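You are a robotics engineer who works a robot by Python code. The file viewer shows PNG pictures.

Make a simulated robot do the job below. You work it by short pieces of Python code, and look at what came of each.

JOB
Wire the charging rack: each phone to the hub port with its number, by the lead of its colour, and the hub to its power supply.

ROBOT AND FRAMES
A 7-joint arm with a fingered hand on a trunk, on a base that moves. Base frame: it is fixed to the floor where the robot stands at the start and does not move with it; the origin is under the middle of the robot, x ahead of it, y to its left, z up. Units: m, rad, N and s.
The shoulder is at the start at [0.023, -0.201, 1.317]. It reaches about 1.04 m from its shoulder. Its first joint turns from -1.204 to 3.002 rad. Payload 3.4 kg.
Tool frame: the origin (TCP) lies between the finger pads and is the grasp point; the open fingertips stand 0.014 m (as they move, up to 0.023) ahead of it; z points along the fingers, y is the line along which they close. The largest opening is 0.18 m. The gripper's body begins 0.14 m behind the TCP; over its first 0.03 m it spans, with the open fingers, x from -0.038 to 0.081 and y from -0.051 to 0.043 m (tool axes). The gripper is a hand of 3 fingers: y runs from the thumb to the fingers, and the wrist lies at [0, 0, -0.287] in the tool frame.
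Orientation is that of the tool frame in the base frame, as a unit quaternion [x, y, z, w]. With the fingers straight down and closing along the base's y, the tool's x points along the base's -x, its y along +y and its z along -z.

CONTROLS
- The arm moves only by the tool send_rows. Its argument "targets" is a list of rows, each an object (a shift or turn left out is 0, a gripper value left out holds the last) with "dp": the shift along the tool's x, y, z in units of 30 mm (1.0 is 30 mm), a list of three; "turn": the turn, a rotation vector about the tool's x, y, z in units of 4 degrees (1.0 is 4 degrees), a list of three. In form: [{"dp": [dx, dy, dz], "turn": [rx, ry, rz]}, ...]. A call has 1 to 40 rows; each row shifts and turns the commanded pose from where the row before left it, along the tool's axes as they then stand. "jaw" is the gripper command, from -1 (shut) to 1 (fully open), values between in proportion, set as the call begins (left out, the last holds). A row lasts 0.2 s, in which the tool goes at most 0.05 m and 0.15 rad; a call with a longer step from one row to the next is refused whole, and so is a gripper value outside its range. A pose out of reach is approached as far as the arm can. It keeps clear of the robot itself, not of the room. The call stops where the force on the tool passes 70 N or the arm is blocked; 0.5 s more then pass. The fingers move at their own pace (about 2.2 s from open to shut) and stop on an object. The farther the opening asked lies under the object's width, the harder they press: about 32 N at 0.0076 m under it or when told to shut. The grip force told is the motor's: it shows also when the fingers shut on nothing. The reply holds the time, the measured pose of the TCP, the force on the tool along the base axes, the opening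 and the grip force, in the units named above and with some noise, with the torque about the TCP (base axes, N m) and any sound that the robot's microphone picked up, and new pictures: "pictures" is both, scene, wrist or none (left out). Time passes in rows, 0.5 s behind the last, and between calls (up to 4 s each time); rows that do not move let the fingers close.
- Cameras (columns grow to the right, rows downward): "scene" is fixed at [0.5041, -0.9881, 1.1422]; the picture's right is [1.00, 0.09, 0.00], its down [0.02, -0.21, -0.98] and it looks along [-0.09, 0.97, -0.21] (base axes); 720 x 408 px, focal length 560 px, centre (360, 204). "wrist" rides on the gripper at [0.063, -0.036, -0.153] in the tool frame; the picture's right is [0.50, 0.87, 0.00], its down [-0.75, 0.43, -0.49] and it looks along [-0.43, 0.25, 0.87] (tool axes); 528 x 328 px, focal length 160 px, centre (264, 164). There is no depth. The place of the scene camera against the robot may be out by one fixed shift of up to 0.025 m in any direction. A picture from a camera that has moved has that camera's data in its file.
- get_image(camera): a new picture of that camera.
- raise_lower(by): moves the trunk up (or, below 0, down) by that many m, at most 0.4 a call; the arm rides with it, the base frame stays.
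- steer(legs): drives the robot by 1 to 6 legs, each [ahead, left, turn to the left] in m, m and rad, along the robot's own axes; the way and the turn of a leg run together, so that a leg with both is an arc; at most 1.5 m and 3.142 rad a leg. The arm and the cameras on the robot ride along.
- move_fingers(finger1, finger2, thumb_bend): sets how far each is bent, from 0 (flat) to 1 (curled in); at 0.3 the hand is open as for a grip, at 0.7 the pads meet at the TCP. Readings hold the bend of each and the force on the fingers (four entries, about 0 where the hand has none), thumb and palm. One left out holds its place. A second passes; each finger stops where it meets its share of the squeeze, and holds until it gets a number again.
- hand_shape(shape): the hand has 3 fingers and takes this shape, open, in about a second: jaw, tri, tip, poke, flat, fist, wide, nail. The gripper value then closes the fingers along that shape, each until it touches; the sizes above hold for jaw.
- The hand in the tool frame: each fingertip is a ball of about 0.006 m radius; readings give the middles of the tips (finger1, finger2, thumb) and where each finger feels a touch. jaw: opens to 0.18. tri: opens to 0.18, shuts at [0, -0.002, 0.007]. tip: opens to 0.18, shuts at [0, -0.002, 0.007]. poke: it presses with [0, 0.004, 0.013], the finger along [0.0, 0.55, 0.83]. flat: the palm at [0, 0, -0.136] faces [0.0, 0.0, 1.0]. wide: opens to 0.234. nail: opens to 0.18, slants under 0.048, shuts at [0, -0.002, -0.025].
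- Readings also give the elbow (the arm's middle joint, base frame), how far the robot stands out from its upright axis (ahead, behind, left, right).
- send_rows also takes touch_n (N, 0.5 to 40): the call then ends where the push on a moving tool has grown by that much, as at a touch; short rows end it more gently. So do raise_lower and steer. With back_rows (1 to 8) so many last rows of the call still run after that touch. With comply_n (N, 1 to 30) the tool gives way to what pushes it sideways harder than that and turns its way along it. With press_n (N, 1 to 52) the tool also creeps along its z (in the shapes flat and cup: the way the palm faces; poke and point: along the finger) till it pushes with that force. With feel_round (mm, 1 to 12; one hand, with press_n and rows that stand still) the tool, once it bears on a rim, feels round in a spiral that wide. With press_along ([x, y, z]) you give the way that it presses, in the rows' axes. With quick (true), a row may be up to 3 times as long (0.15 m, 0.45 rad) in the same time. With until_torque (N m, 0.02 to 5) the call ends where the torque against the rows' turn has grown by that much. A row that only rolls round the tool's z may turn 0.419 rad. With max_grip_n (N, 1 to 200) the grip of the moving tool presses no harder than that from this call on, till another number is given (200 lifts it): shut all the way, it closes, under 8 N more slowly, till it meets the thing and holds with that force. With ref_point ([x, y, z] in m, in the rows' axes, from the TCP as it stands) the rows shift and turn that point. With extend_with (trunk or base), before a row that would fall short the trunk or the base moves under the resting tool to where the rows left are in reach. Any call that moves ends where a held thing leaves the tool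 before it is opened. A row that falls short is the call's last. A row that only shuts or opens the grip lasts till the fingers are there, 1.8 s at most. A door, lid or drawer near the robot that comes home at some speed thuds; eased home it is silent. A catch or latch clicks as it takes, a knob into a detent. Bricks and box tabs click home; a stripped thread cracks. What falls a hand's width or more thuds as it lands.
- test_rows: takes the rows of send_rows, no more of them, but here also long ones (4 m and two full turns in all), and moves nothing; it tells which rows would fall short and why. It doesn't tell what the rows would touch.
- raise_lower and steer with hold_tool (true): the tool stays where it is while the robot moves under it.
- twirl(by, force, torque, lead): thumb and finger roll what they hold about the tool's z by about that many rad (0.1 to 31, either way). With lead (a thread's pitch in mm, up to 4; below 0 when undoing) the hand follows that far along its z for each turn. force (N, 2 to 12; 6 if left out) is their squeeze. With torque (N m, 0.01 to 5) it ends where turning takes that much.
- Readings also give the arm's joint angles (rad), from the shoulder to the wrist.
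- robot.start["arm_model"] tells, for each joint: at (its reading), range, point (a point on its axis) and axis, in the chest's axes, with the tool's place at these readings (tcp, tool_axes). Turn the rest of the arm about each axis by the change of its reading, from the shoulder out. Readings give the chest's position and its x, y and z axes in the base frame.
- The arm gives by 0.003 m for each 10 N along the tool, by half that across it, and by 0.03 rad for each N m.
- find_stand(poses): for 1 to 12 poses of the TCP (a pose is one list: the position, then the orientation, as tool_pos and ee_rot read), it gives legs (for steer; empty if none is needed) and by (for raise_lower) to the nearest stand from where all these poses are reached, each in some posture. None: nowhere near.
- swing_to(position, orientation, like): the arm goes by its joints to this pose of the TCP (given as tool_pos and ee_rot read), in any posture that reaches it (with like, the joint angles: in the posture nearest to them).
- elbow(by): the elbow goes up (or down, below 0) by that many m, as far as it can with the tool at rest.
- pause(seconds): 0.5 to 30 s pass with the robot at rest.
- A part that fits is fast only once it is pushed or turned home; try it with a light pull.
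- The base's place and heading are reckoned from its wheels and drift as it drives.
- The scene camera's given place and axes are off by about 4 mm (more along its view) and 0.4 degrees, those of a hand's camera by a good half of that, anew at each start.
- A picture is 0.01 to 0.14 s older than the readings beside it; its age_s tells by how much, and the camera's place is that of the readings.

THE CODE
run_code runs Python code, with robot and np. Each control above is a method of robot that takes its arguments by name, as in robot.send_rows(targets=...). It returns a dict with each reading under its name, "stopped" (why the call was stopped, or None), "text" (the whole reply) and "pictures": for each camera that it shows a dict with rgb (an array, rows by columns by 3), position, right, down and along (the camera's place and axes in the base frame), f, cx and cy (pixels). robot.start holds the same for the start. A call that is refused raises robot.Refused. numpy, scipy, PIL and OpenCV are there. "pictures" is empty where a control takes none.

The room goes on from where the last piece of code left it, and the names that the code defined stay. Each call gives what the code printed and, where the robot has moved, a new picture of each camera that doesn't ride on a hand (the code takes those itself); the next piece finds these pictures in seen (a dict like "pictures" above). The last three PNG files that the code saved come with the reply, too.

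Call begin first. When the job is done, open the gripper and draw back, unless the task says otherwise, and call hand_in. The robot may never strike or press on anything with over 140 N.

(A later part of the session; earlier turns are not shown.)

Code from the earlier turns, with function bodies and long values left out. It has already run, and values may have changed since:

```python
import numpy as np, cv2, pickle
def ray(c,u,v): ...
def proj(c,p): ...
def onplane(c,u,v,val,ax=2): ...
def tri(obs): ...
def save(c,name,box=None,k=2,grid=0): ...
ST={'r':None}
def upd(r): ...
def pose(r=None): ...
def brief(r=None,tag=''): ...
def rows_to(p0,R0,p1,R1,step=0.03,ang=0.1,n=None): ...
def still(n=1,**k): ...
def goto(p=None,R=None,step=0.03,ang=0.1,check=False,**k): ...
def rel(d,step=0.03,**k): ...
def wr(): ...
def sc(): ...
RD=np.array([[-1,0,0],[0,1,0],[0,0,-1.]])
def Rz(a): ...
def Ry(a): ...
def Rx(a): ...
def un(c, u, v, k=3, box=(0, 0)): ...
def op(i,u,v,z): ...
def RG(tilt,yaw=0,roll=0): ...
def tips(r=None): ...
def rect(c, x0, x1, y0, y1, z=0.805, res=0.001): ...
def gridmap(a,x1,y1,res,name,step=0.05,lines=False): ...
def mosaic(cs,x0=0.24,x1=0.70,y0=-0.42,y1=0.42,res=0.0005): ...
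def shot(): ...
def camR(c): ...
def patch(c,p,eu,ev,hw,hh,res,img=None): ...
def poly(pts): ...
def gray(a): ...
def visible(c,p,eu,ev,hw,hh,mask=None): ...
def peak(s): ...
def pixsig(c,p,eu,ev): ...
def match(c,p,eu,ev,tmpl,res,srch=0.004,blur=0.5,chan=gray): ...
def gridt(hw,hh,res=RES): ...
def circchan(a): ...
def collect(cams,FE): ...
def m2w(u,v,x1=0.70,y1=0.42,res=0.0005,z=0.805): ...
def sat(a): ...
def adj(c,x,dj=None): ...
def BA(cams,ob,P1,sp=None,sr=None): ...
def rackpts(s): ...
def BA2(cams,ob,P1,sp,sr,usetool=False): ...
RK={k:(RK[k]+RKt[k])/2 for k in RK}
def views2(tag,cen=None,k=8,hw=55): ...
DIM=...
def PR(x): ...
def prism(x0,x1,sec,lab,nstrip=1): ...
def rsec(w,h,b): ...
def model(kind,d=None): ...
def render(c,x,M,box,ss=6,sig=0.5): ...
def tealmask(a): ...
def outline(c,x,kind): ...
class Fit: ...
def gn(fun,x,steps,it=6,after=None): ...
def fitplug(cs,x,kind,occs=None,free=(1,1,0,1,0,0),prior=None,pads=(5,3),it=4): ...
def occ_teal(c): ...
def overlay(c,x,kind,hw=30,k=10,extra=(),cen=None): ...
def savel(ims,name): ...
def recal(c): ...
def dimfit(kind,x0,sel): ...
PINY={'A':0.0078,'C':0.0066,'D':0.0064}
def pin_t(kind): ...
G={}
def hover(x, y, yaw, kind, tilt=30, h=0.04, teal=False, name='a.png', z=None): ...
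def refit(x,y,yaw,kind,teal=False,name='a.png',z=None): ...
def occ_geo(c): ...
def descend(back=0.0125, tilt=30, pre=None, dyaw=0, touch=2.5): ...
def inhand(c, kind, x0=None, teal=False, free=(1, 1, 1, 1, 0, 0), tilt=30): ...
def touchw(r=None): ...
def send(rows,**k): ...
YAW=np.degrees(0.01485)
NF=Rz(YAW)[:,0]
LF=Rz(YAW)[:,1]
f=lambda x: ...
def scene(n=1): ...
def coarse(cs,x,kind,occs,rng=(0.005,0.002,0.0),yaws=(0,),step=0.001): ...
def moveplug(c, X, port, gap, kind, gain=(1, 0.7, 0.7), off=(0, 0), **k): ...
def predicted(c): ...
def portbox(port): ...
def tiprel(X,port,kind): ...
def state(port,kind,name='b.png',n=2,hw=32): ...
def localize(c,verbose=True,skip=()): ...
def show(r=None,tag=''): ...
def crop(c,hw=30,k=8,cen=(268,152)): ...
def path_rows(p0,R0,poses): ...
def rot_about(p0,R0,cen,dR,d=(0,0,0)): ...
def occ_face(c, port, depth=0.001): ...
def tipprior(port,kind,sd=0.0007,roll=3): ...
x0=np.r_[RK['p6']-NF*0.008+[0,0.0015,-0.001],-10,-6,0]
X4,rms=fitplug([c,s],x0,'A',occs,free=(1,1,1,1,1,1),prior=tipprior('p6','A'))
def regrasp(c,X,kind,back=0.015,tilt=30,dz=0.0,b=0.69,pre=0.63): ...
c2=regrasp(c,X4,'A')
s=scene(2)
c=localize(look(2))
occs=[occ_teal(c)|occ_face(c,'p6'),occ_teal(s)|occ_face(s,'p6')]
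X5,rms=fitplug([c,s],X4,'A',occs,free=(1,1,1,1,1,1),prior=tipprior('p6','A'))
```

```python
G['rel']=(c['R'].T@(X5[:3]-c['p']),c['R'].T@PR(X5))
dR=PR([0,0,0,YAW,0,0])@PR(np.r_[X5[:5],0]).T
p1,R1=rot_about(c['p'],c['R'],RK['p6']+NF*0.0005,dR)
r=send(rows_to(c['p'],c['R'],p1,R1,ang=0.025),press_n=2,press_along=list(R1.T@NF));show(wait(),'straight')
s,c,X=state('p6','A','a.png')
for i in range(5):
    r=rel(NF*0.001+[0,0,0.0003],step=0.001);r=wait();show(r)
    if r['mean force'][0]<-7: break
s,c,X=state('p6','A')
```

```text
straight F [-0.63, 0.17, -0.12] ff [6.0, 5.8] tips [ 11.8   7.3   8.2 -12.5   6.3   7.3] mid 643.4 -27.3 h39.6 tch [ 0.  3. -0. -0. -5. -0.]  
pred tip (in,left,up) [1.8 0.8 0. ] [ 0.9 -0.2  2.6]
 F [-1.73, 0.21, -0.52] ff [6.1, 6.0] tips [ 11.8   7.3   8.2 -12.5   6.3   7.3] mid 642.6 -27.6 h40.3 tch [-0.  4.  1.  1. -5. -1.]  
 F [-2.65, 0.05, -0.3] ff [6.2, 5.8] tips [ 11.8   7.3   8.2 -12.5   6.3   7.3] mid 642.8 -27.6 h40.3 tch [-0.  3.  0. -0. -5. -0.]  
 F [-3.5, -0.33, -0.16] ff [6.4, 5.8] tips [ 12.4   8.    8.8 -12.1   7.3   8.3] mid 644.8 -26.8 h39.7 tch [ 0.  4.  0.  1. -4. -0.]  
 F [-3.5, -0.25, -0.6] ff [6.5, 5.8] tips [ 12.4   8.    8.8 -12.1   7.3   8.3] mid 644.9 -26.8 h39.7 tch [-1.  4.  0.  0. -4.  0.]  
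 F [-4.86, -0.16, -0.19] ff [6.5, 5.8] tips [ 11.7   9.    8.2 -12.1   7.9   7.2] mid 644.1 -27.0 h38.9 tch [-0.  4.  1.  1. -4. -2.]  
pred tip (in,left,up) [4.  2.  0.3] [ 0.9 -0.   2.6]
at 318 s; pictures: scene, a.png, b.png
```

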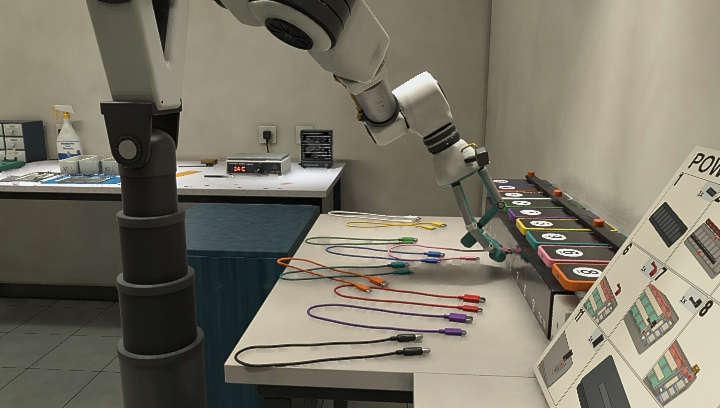

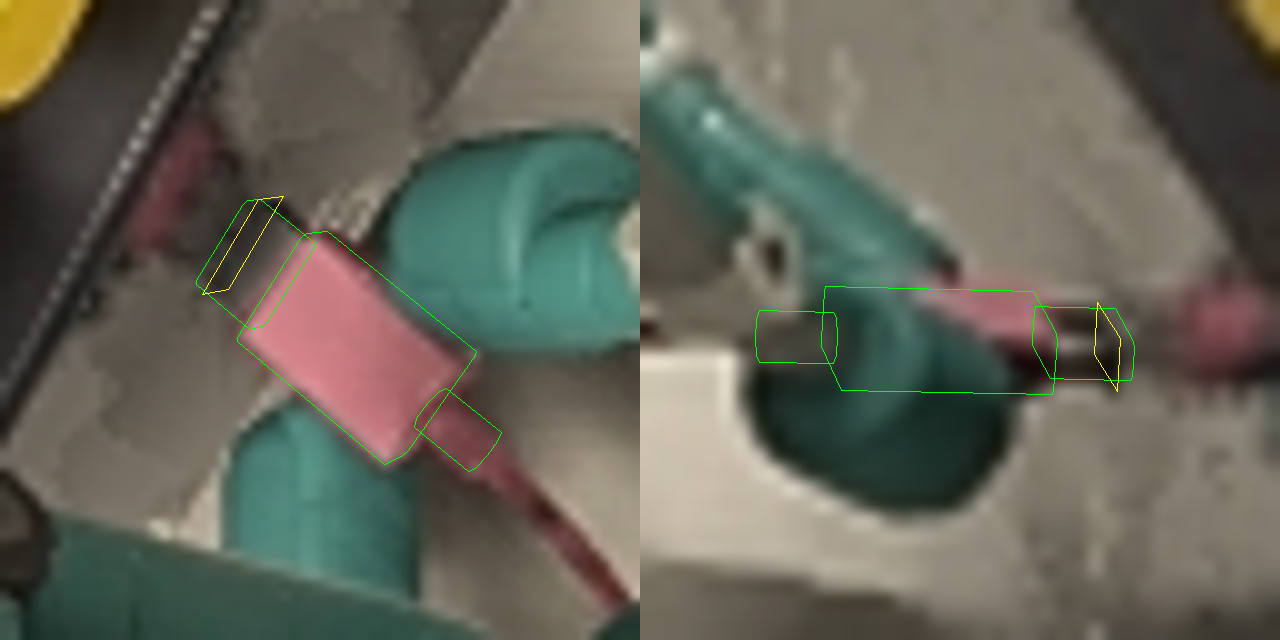

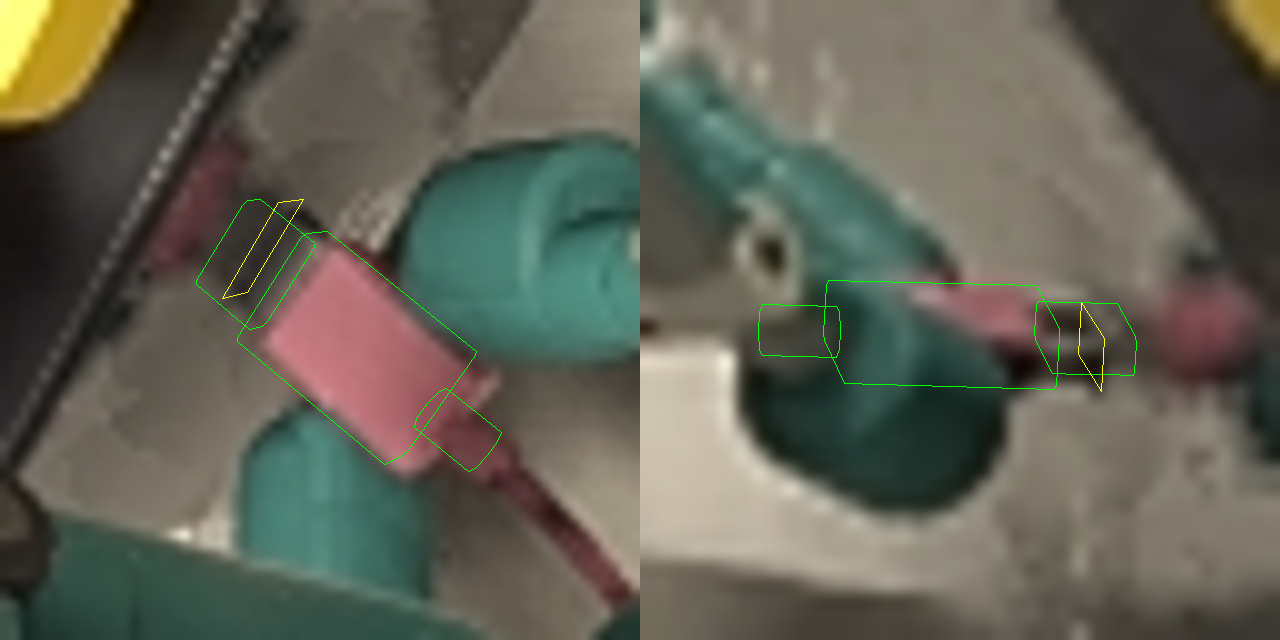

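```python
def fitin(port,kind,x0,teal=False,name='b.png',n=2,usescene=True):
    s=scene(n);c=localize(look(n),False)
    occs=[(occ_geo(c) if teal else occ_teal(c))|occ_face(c,port),occ_teal(s)|occ_face(s,port)]
    cs=[c,s] if usescene else [c]
    X,rms=fitplug(cs,x0,kind,occs[:len(cs)],free=(1,1,1,1,1,1),prior=tipprior(port,kind));print('fit',X[3:].round(1),'rms %.2f'%rms,'tip',tiprel(X,port,kind).round(1))
    savel([overlay(c,X,kind,extra=[portbox(port)]),overlay(s,X,kind,hw=30,k=10,extra=[portbox(port)])],name);return c,X
c,X6=fitin('p6','A',np.r_[RK['p6']-NF*0.0072,YAW,0,0])
```

```text
fit [-3.9 -0.8  0.3] rms 0.52 tip [ 2.2 -0.4 -0.2]
at 318 s; pictures: b.png
```

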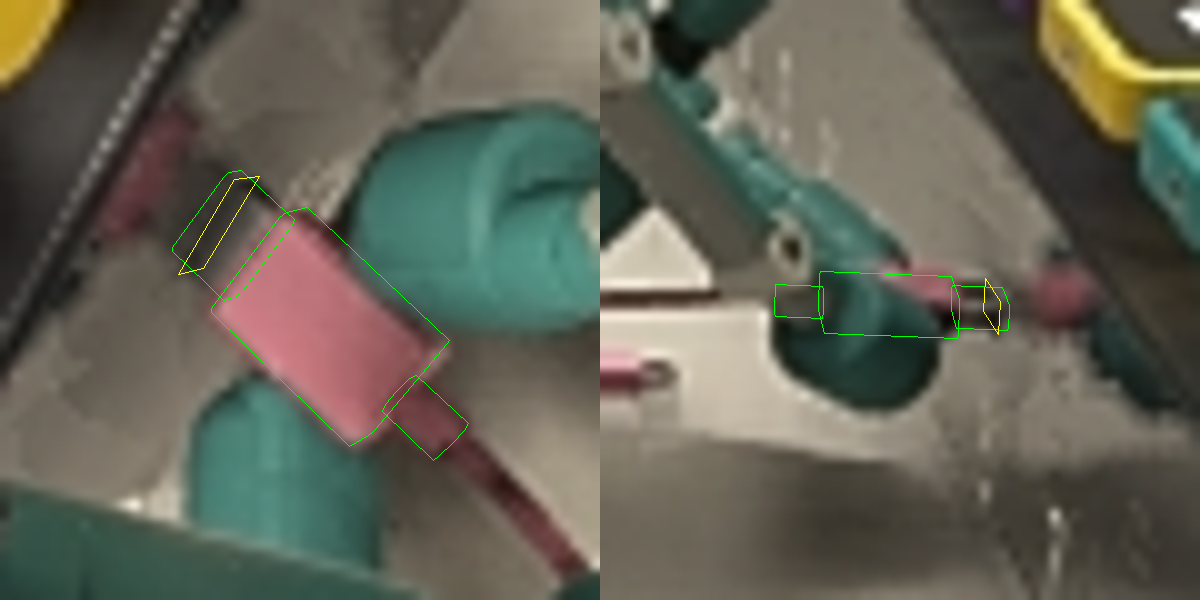

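```python
r=rel(-LF*0.0015,step=0.0005);show(wait())
for i in range(6):
    r=rel(NF*0.001+[0,0,0.0002],step=0.001);snd=r.get('sound');r=wait();show(r,str(snd))
    if r['mean force'][0]<-9: break
c,X6=fitin('p6','A',np.r_[RK['p6']-NF*0.006,YAW,0,0])
```

```text
F [-4.21, 0.83, -0.12] ff [5.6, 6.1] tips [ 11.7   9.    8.2 -12.1   7.9   7.2] mid 644.7 -27.5 h40.0 tch [-1.  3.  0.  1. -4. -2.]  
None F [-5.34, 0.68, -0.18] ff [5.9, 6.2] tips [ 11.7   9.    8.2 -12.1   7.9   7.2] mid 644.4 -26.7 h39.7 tch [-0.  4.  0.  1. -4. -2.]  
None F [-5.52, 0.38, -0.42] ff [6.4, 6.1] tips [ 11.7   9.    8.2 -11.3   9.1   7.6] mid 647.1 -28.6 h39.5 tch [-1.  3. -0.  1. -3. -1.]  
None F [-5.43, 1.11, -0.66] ff [5.8, 6.3] tips [ 11.7   9.    8.2 -12.1   9.3   9. ] mid 645.5 -27.6 h38.5 tch [ 0.  4. -0.  0. -5.  1.]  
None F [-5.95, -0.13, -0.34] ff [6.0, 6.2] tips [ 11.7   9.    8.2 -12.7   9.5   8.1] mid 647.2 -27.3 h39.5 tch [ 0.  3. -0.  1. -5. -1.]  
None F [-5.43, 0.4, -0.06] ff [6.1, 6.2] tips [ 11.7   9.    8.2 -12.7   9.5   8.1] mid 649.4 -28.0 h39.7 tch [ 0.  4. -0.  1. -4. -0.]  
None F [-5.78, 0.43, -0.21] ff [6.3, 6.2] tips [ 11.7   9.    8.2 -12.7   9.5   8.1] mid 651.0 -26.9 h38.8 tch [-0.  5. -2.  1. -5.  0.]  
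fit [-2.6  3.4 -6.2] rms 0.67 tip [ 2.9 -0.  -0.5]
at 326 s; pictures: scene, b.png
```

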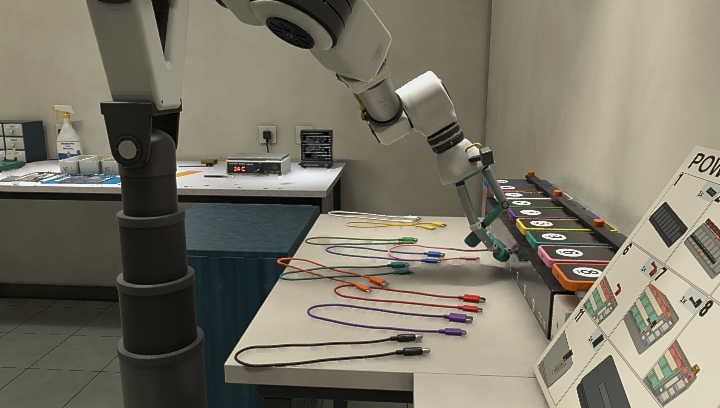

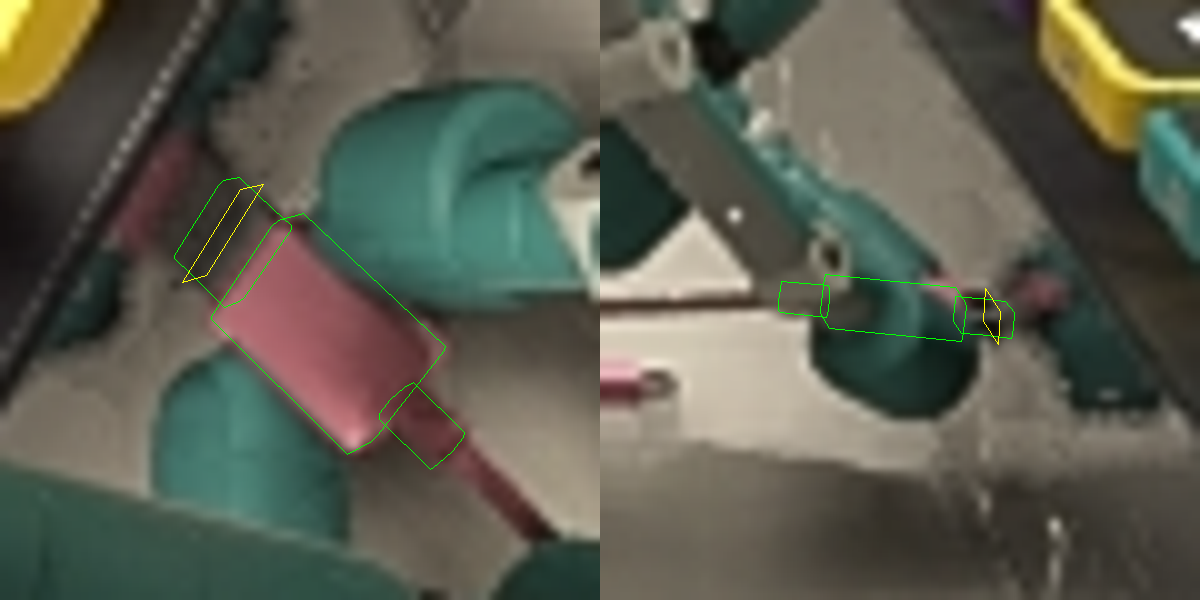

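```python
rel(-NF*0.004,step=0.001);fing(0.62);rel([-0.008,0,0.018],step=0.006);still(1)
c,X7=fitin('p6','A',X6,name='a.png')
```

```text
fit [-12.1   1.8  -2.9] rms 0.50 tip [2.7 0.  0.1]
at 329 s; pictures: scene, a.png
```

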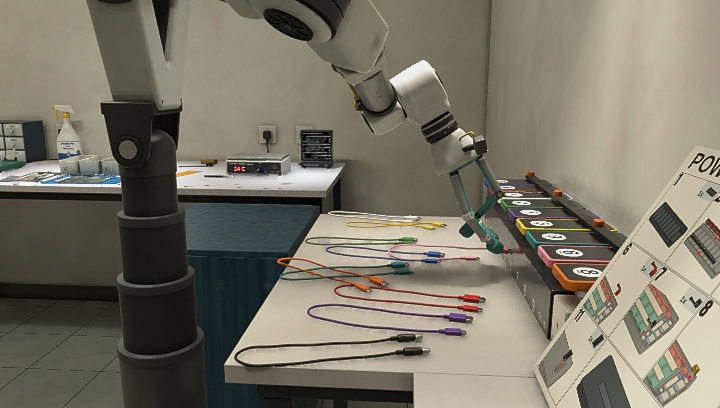

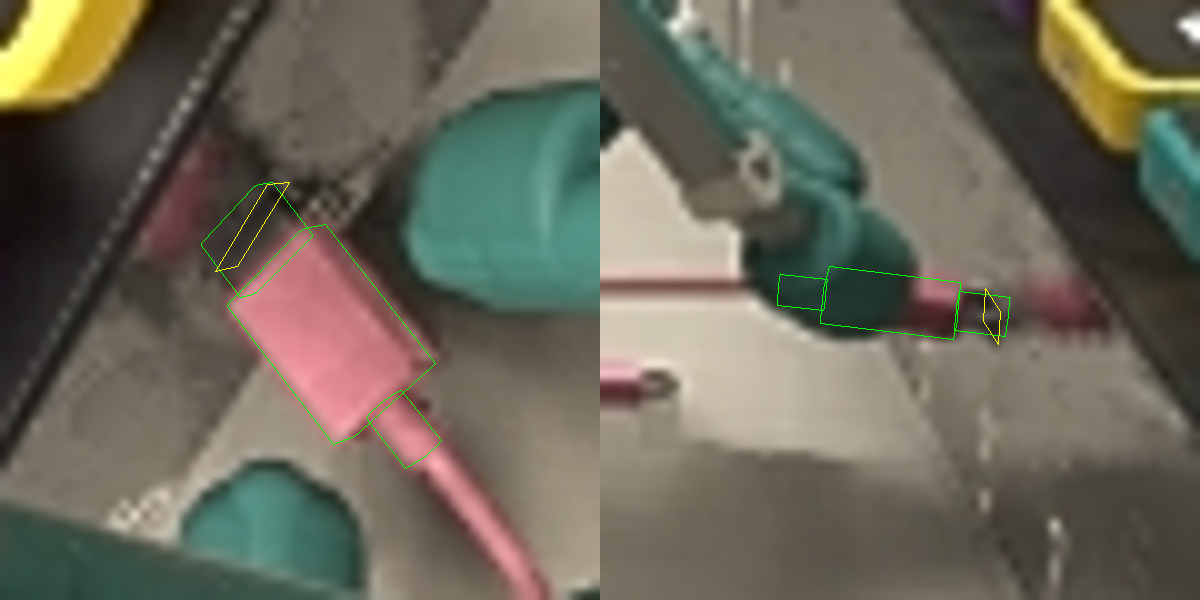

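```python
def take_relief(c,X,kind,tilt=40,behind=0.0065,dz=0.0,b=0.72):
    R=Rz(X[3])@Ry(X[4])@RG(tilt);Rp=PR(X);tgt=X[:3]-Rp[:,0]*(DIM[kind]['L']+behind)+[0,0,dz];pin=np.array([0,0.004,0.0075])
    p1=tgt-R@pin;up=np.array([0,0,0.022])
    send(rows_to(c['p'],c['R'],p1+up,R,step=0.01,ang=0.05));fing(0.655)
    c2=look();send(rows_to(c2['p'],c2['R'],p1,R,step=0.004,ang=0.05));still(1)
    c2=look(2);fing(b);show(wait(),'relief');return c2
c2=take_relief(c,X7,'A')
c,X8=fitin('p6','A',X7);savel([crop(c2,k=10)],'a.png')
```

```text
relief F [-1.37, -0.06, 0.02] ff [5.8, 6.7] tips [ 7.1  4.   5.6 -6.7  3.9  6.5] mid 631.7 -21.4 h41.7 tch [ 4.  2. -0.  3. -2.  0.]  
fit [-10.8   7.    0.5] rms 0.36 tip [1.8 0.1 0.4]
at 336 s; pictures: scene, b.png, a.png
```

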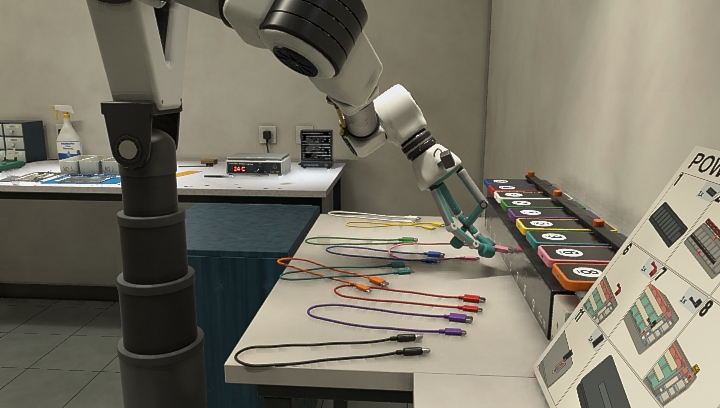

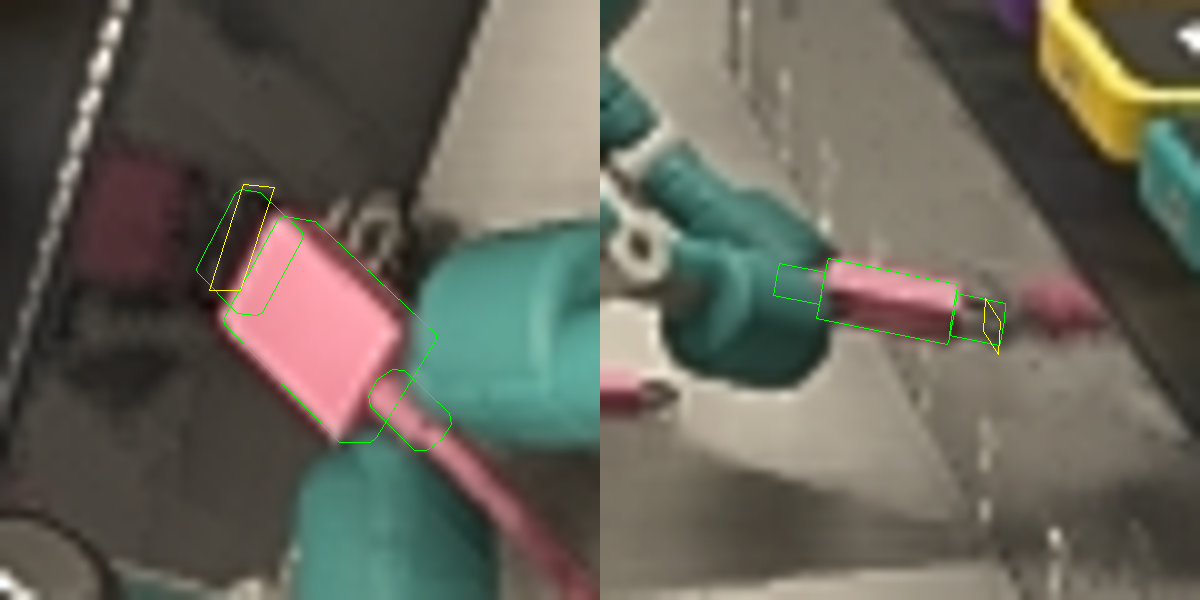

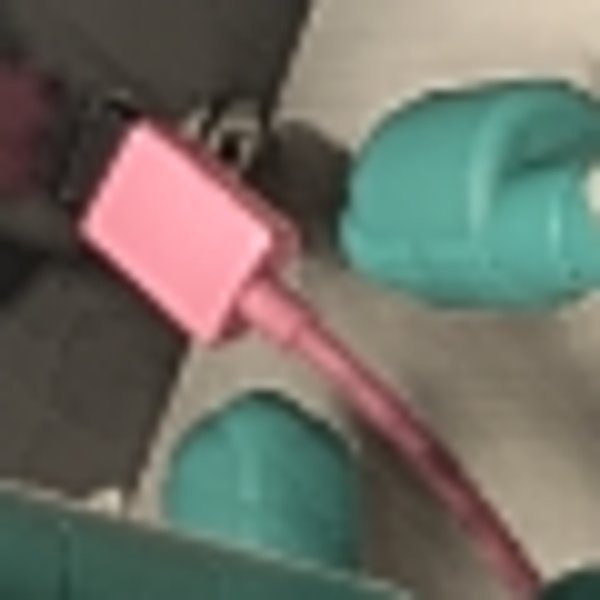

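```python
def straighten(c,X,port,press=2,gp=1.0):
    dR=PR([0,0,0,YAW,X[4]*(1-gp),0])@PR(np.r_[X[:5],0]).T
    p1,R1=rot_about(c['p'],c['R'],RK[port]+NF*0.001,dR)
    r=send(rows_to(c['p'],c['R'],p1,R1,ang=0.025),press_n=press,press_along=list(R1.T@NF));show(wait(),'straight')
straighten(c,X8,'p6',gp=0.7)
c,X9=fitin('p6','A',np.r_[RK['p6']-NF*0.0065,YAW,0,0],name='a.png')
for i in range(9):
    r=rel(NF*0.0012+[0,0,0.0001],step=0.0012);snd=r.get('sound');r=wait();show(r,str(snd))
    if r['mean force'][0]<-11: break
c,X9=fitin('p6','A',np.r_[RK['p6']-NF*0.005,YAW,0,0])
```

```text
straight F [-2.79, 0.12, 0.15] ff [6.0, 6.8] tips [ 6.8  5.2  6.6 -7.3  4.3  6.2] mid 630.7 -27.8 h37.4 tch [ 1.  3.  2.  1. -2.  1.]  
fit [-1.4  2.3  0.7] rms 0.36 tip [ 1.7 -0.1  0.1]
None F [-3.84, 0.86, 0.3] ff [6.4, 7.3] tips [ 6.8  5.2  6.6 -7.5  4.7  5.8] mid 630.9 -27.8 h37.7 tch [ 0.  4.  1.  2. -2.  1.]  
None F [-5.29, 0.56, 0.17] ff [6.7, 7.7] tips [ 5.4  5.9  6.5 -7.5  4.7  5.8] mid 629.7 -26.3 h38.5 tch [ 1.  3.  2.  1. -2. -0.]  
None F [-6.11, 0.59, -0.03] ff [6.9, 7.8] tips [ 5.4  5.9  6.5 -8.1  6.1  6.4] mid 630.1 -26.5 h37.5 tch [ 0.  4.  1.  2. -3.  2.]  
None F [-7.44, 0.22, 0.44] ff [7.7, 8.3] tips [ 5.7  6.7  6.4 -8.1  6.1  6.4] mid 632.0 -25.1 h36.5 tch [ 1.  2.  1.  1. -4.  1.]  
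None F [-7.23, 0.11, -0.11] ff [6.7, 7.0] tips [ 5.3  7.8  5.8 -7.5  7.5  6.2] mid 630.6 -25.6 h36.5 tch [ 2.  1.  1.  1. -3.  0.]  
None F [-8.7, 0.65, 0.06] ff [7.1, 7.5] tips [ 4.2  9.2  6.1 -8.2  8.3  6.1] mid 632.3 -25.5 h34.7 tch [ 2.  1.  1.  2. -3.  1.]  
None F [-9.51, 0.93, -0.31] ff [7.8, 8.1] tips [ 4.2  9.2  6.1 -9.4  8.1  6.3] mid 633.1 -24.5 h36.3 tch [ 2.  1.  0.  1. -4.  0.]  
None F [-10.52, 0.99, 0.03] ff [8.7, 8.7] tips [ 5.4  9.4  5.9 -9.5  9.2  6.7] mid 633.2 -24.3 h34.8 tch [ 2.  3. -2.  1. -2.  1.]  
None F [-11.06, 1.01, 0.14] ff [8.4, 8.7] tips [ 5.4  9.4  5.9 -9.5  9.2  6.7] mid 633.2 -24.5 h34.9 tch [ 2.  1. -0.  2. -3.  2.]  
fit [-6.1 -3.9  1.4] rms 0.34 tip [ 4.2 -0.2  0.2]
at 349 s; pictures: scene, a.png, b.png
```

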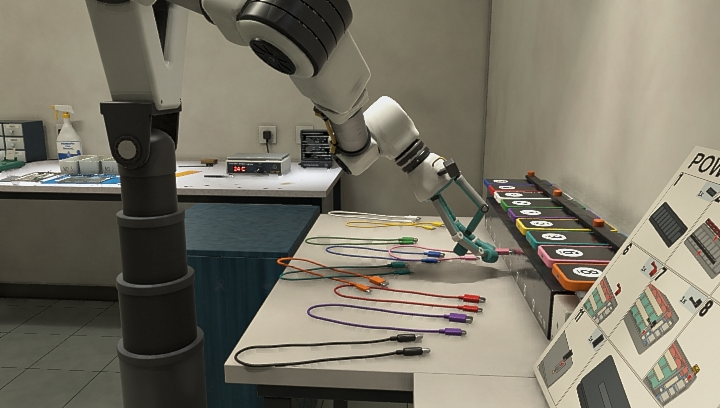

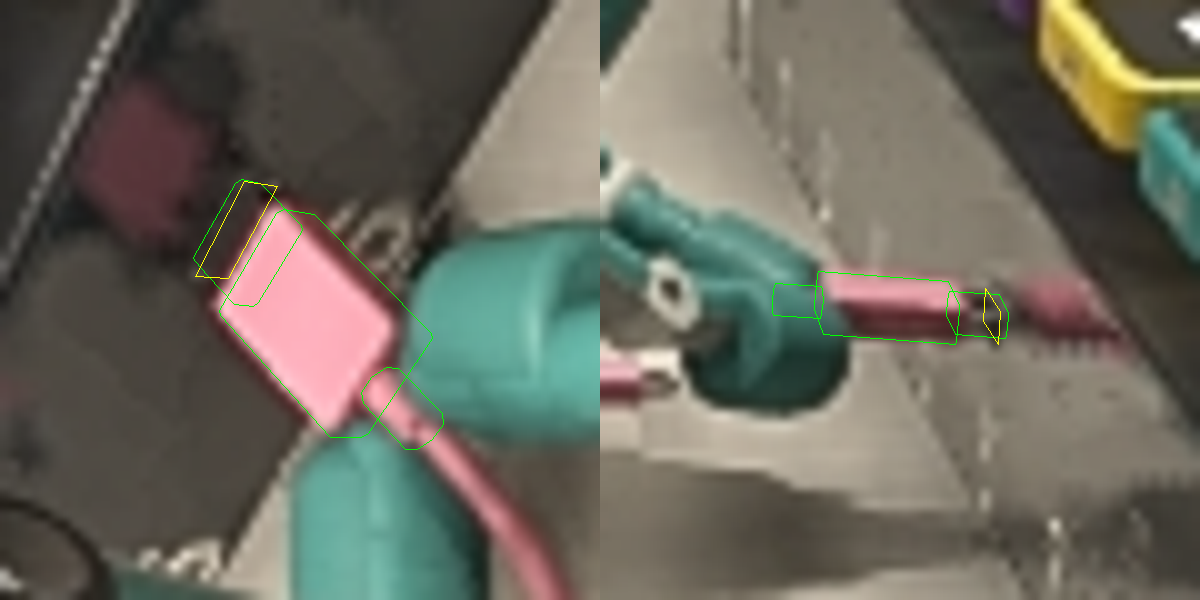

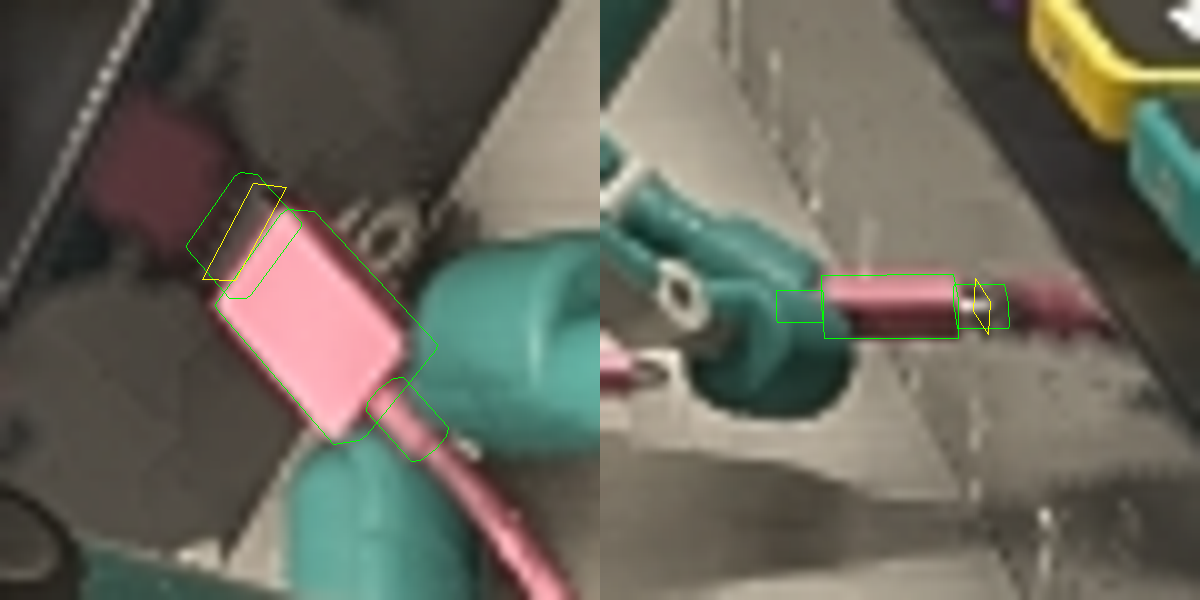

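```python
r=rel(-LF*0.003+[0,0,0.0015],step=0.0005);print(r.get('sound'));show(wait())
c,X9=fitin('p6','A',np.r_[RK['p6']-NF*0.004,YAW,0,0],name='a.png')
for i in range(6):
    r=rel(NF*0.0012+[0,0,0.0003],step=0.0012);snd=[l for l in r['text'].split('\n') if 'sound' in l or 'hear' in l];r=wait();show(r,str(snd))
    if r['mean force'][0]<-14: break
c,X9=fitin('p6','A',np.r_[RK['p6']-NF*0.002,YAW,0,0])
```

```text
None
 F [-8.63, 0.98, -0.01] ff [6.3, 8.6] tips [ 4.6  8.9  5.8 -9.5  9.2  6.7] mid 635.5 -27.8 h37.2 tch [ 1.  3.  1.  2. -3.  1.]  
fit [0.2 1.3 1. ] rms 0.36 tip [4.5 0.  0.3]
[] F [-9.04, 0.63, 0.1] ff [6.8, 9.0] tips [ 4.6  8.9  5.8 -9.5  9.2  6.7] mid 636.9 -28.1 h37.9 tch [ 1.  3.  0.  2. -3.  0.]  
[] F [-10.09, 0.54, -0.34] ff [7.6, 9.4] tips [ 4.6  8.9  5.8 -8.3 10.   7.2] mid 637.1 -28.5 h37.6 tch [ 2.  1. -1.  2. -3.  1.]  
[] F [-9.99, 0.52, 0.1] ff [7.7, 9.4] tips [ 4.6  8.9  5.8 -8.3 10.   7.2] mid 637.1 -28.5 h37.7 tch [ 2.  1.  1.  2. -3.  0.]  
[] F [-11.42, 0.31, -0.1] ff [8.2, 10.2] tips [ 5.7  9.7  5.4 -8.3 10.   7.2] mid 636.4 -27.8 h37.3 tch [ 2.  3.  0.  2. -2.  1.]  
[] F [-13.92, -0.06, 0.08] ff [9.2, 10.8] tips [ 4.7 11.3  6.  -7.9 11.2  6.7] mid 636.8 -29.1 h35.9 tch [ 3.  2.  1.  3. -2.  1.]  
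[] F [-14.9, 0.32, 0.05] ff [9.6, 11.1] tips [ 4.7 11.3  6.  -7.9 11.2  6.7] mid 637.1 -29.2 h35.9 tch [ 3.  2.  0.  2. -2.  1.]  
fit [1.4 0.6 0. ] rms 0.34 tip [ 7.4  0.1 -0. ]
at 358 s; pictures: scene, a.png, b.png
```

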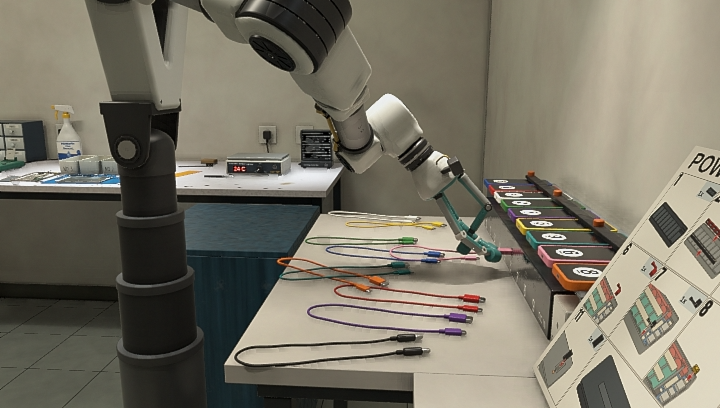

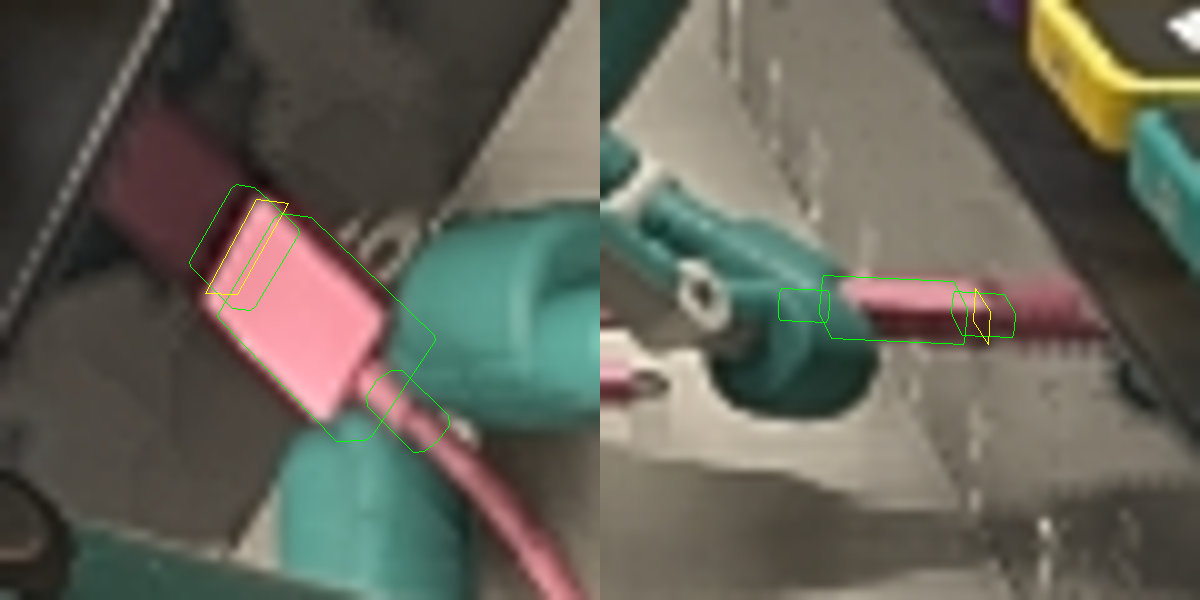

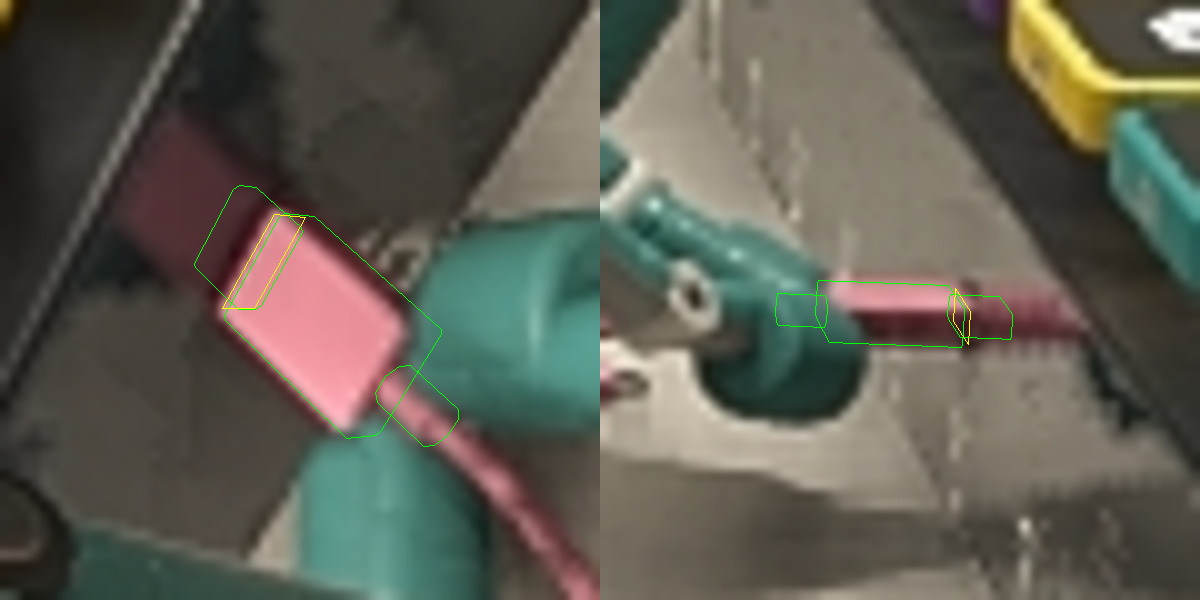

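```python
STD={'t','tool_pos','ee_rot','force','mean force','moment','grip_width','grasp_force','shape','bend','finger forces','fingertips','touch','joint angles','elbow',"joints allow a turn about the tool's z of",'trunk travel left (down, up)','robot x, y, heading','stands out','chest position','chest axes'}
def upd(r):
    if r is not None and 'tool_pos' in r:
        ST['r']=r
        for l in r['text'].split('\n'):
            if l.strip() and l.split(':')[0] not in STD and 'as much as was asked' not in l: print('   >>',l)
    return r
for i in range(7):
    r=rel(NF*0.0012+[0,0,0.0004],step=0.0012);r=wait();show(r)
    if r['mean force'][0]<-20: break
c,X9=fitin('p6','A',np.r_[RK['p6']-NF*0.001,YAW,0,0])
```

```text
F [-15.07, -0.76, 0.56] ff [10.4, 10.1] tips [ 4.6 12.2  5.5 -7.9 13.3  7.2] mid 637.5 -28.0 h36.2 tch [2. 2. 1. 2. 0. 1.]  
 F [-14.26, 0.29, 0.84] ff [8.8, 9.6] tips [ 4.1 13.9  5.8 -8.3 14.6  7.1] mid 637.3 -27.9 h37.1 tch [ 2. -0.  0.  1. -1.  0.]  
 F [-16.05, -0.67, 0.65] ff [10.0, 10.4] tips [ 5.7 14.2  5.9 -7.7 16.   6.3] mid 637.7 -28.3 h36.9 tch [ 3.  2. -1.  3. -1.  0.]  
 F [-17.5, -0.02, 0.89] ff [10.8, 11.1] tips [ 6.2 15.9  5.4 -7.4 16.9  6.3] mid 637.3 -29.1 h35.9 tch [ 3.  2.  0.  2. -1.  1.]  
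 F [-18.32, -0.59, 0.91] ff [11.2, 11.3] tips [ 6.2 15.9  5.4 -7.4 16.9  6.3] mid 638.1 -28.3 h35.8 tch [ 4.  2. -0.  3.  1. -0.]  
 F [-19.52, -0.29, 1.25] ff [12.1, 12.0] tips [ 6.3 16.9  5.7 -7.9 18.2  7. ] mid 637.1 -29.1 h35.1 tch [ 3.  3. -0.  3. -1.  1.]  
 F [-20.14, 0.35, 0.99] ff [11.8, 12.5] tips [ 5.7 18.7  6.  -7.9 18.2  7. ] mid 637.8 -27.4 h33.9 tch [ 4.  1.  1.  2. -1.  2.]  
fit [ 1.5 -3.7 -0.2] rms 0.35 tip [8.  0.1 0.5]
at 366 s; pictures: scene, b.png
```

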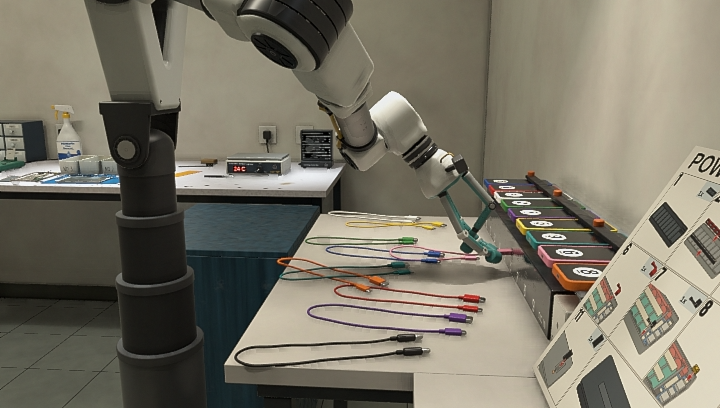

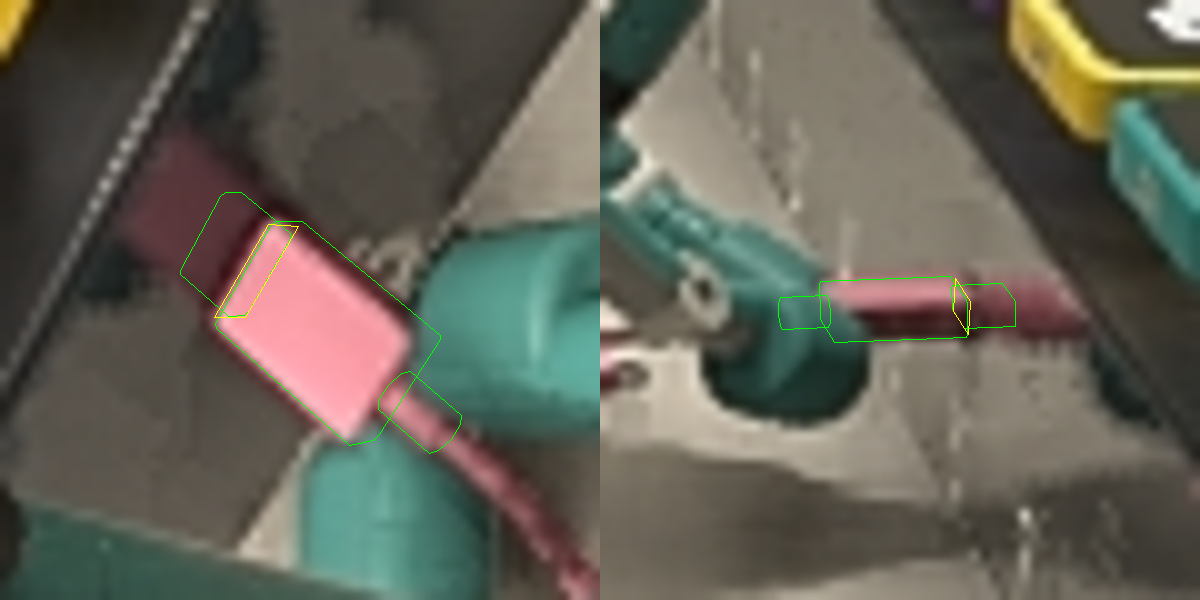

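```python
r=rel(-NF*0.0155+[0,0,-0.005],step=0.002);show(wait())
fing(0.63);rel([-0.004,0,0.025],step=0.006);fing(0.58);still(1)
c,X9=fitin('p6','A',np.r_[RK['p6']-NF*0.001,YAW,0,0],name='a.png',n=3)
goto(RK['p6']+[-0.04,0,0.05],RG(20));still(1)
c,X9=fitin('p6','A',np.r_[RK['p6']-NF*0.001,YAW,0,0],n=3)
```

```text
F [-5.88, 0.44, 0.48] ff [5.5, 6.3] tips [ 5.4 11.1  6.2 -8.4 12.1  7. ] mid 636.3 -28.8 h35.4 tch [ 2.  2.  2.  4. -1.  2.]  
fit [ 1.2 -0.5 -0.6] rms 0.48 tip [7.7 0.2 0. ]
fit [ 1.  -1.3 -0.2] rms 0.35 tip [ 8.  -0.2  0.3]
at 374 s; pictures: scene, a.png, b.png
```

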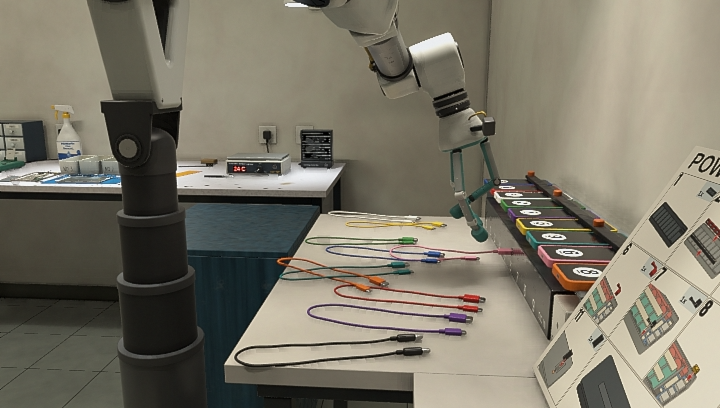

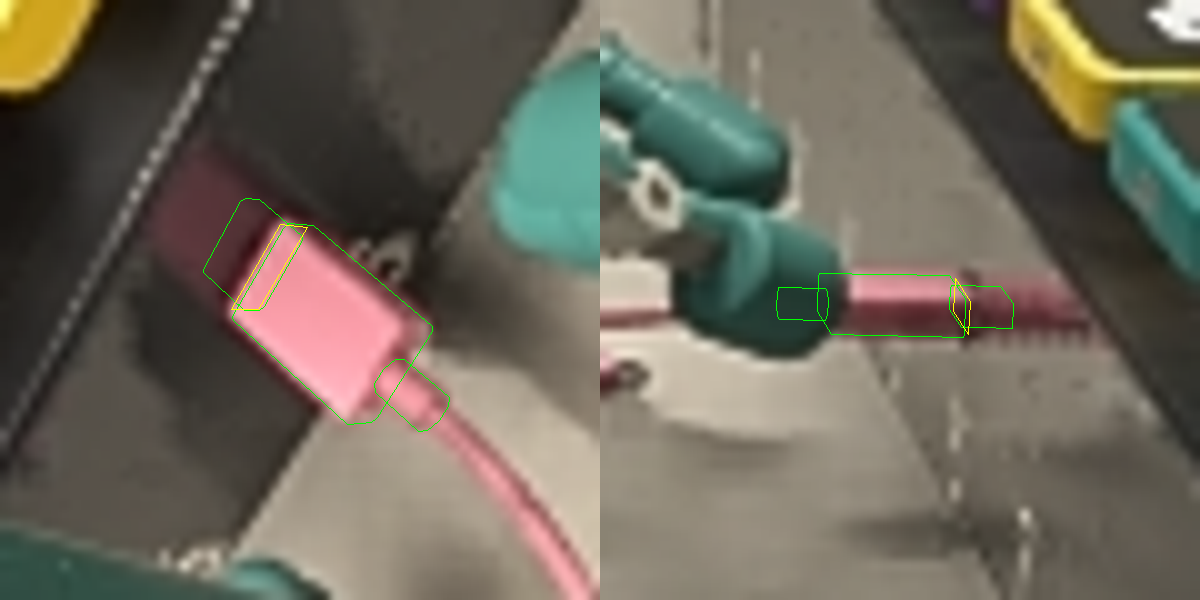

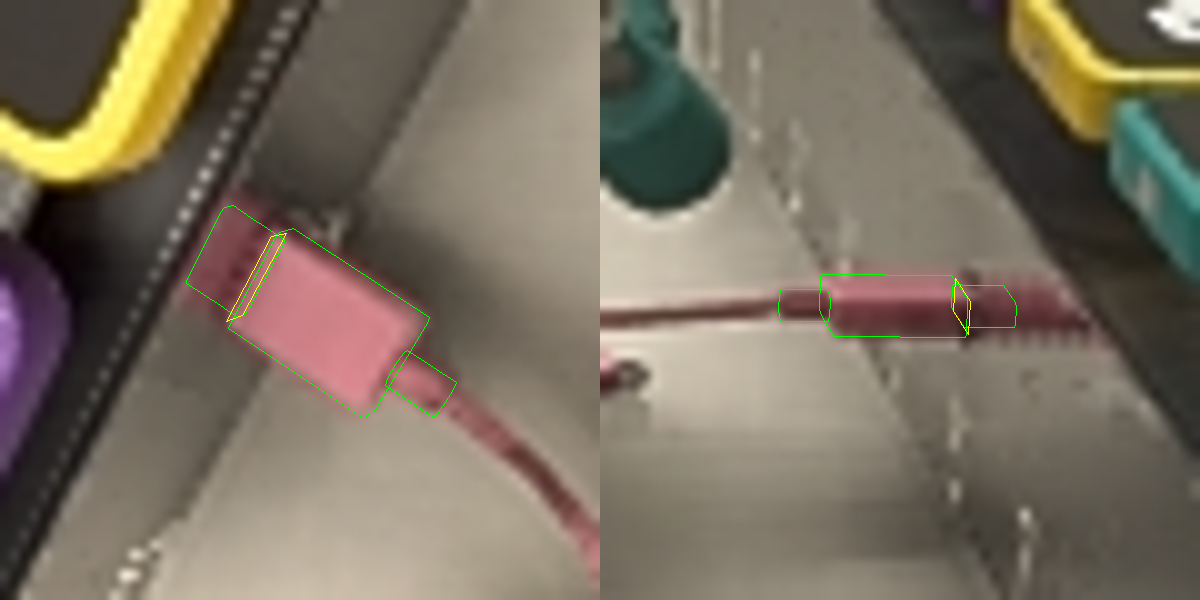

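```python
open('h8.py','w').write('''
def survey(ys=(0.22,0.05,-0.12,-0.28),x=0.46,z=0.96,name='m.png',x0=0.26,x1=0.70,res=0.0005):
    p,R=pose()
    if p[2]<0.95: rel([0,0,0.95-p[2]])
    goto([min(p[0],0.55),p[1],max(0.96,p[2])])
    if ST['r']['shape']=='fingers': fing(0.5)
    upd(robot.hand_shape(shape='wide'))
    ys=sorted(ys,key=lambda y:y if p[1]<0 else -y);cs=[]
    for y in ys:
        goto([x,y,z],Ry(15)@Rz(-30)@RD);still(1);cs.append(look(2))
    G['sv']=cs;y1=min(0.42,max(ys)+0.2);y0=max(-0.42,min(ys)-0.2)
    gridmap(mosaic(cs,x0,x1,y0,y1,res),x1,y1,res,name);G['map']=(x1,y1,res);return cs
def mp(u,v): x1,y1,res=G['map'];return x1-v*res,y1-u*res
def ready(x,y,yaw=0,tilt=30,z=0.93):
    upd(robot.hand_shape(shape='tip')) if ST['r']['shape']=='wide' else None
    if ST['r']['bend'][2]<0.95: fing(0.55,0.55);fing(t=1.0)
    fing(0.6);goto([x,y,z],RG(tilt,yaw))
''')
exec(open('h8.py').read())
cs=survey()
```

```text
at 391 s; pictures: scene, m.png
```

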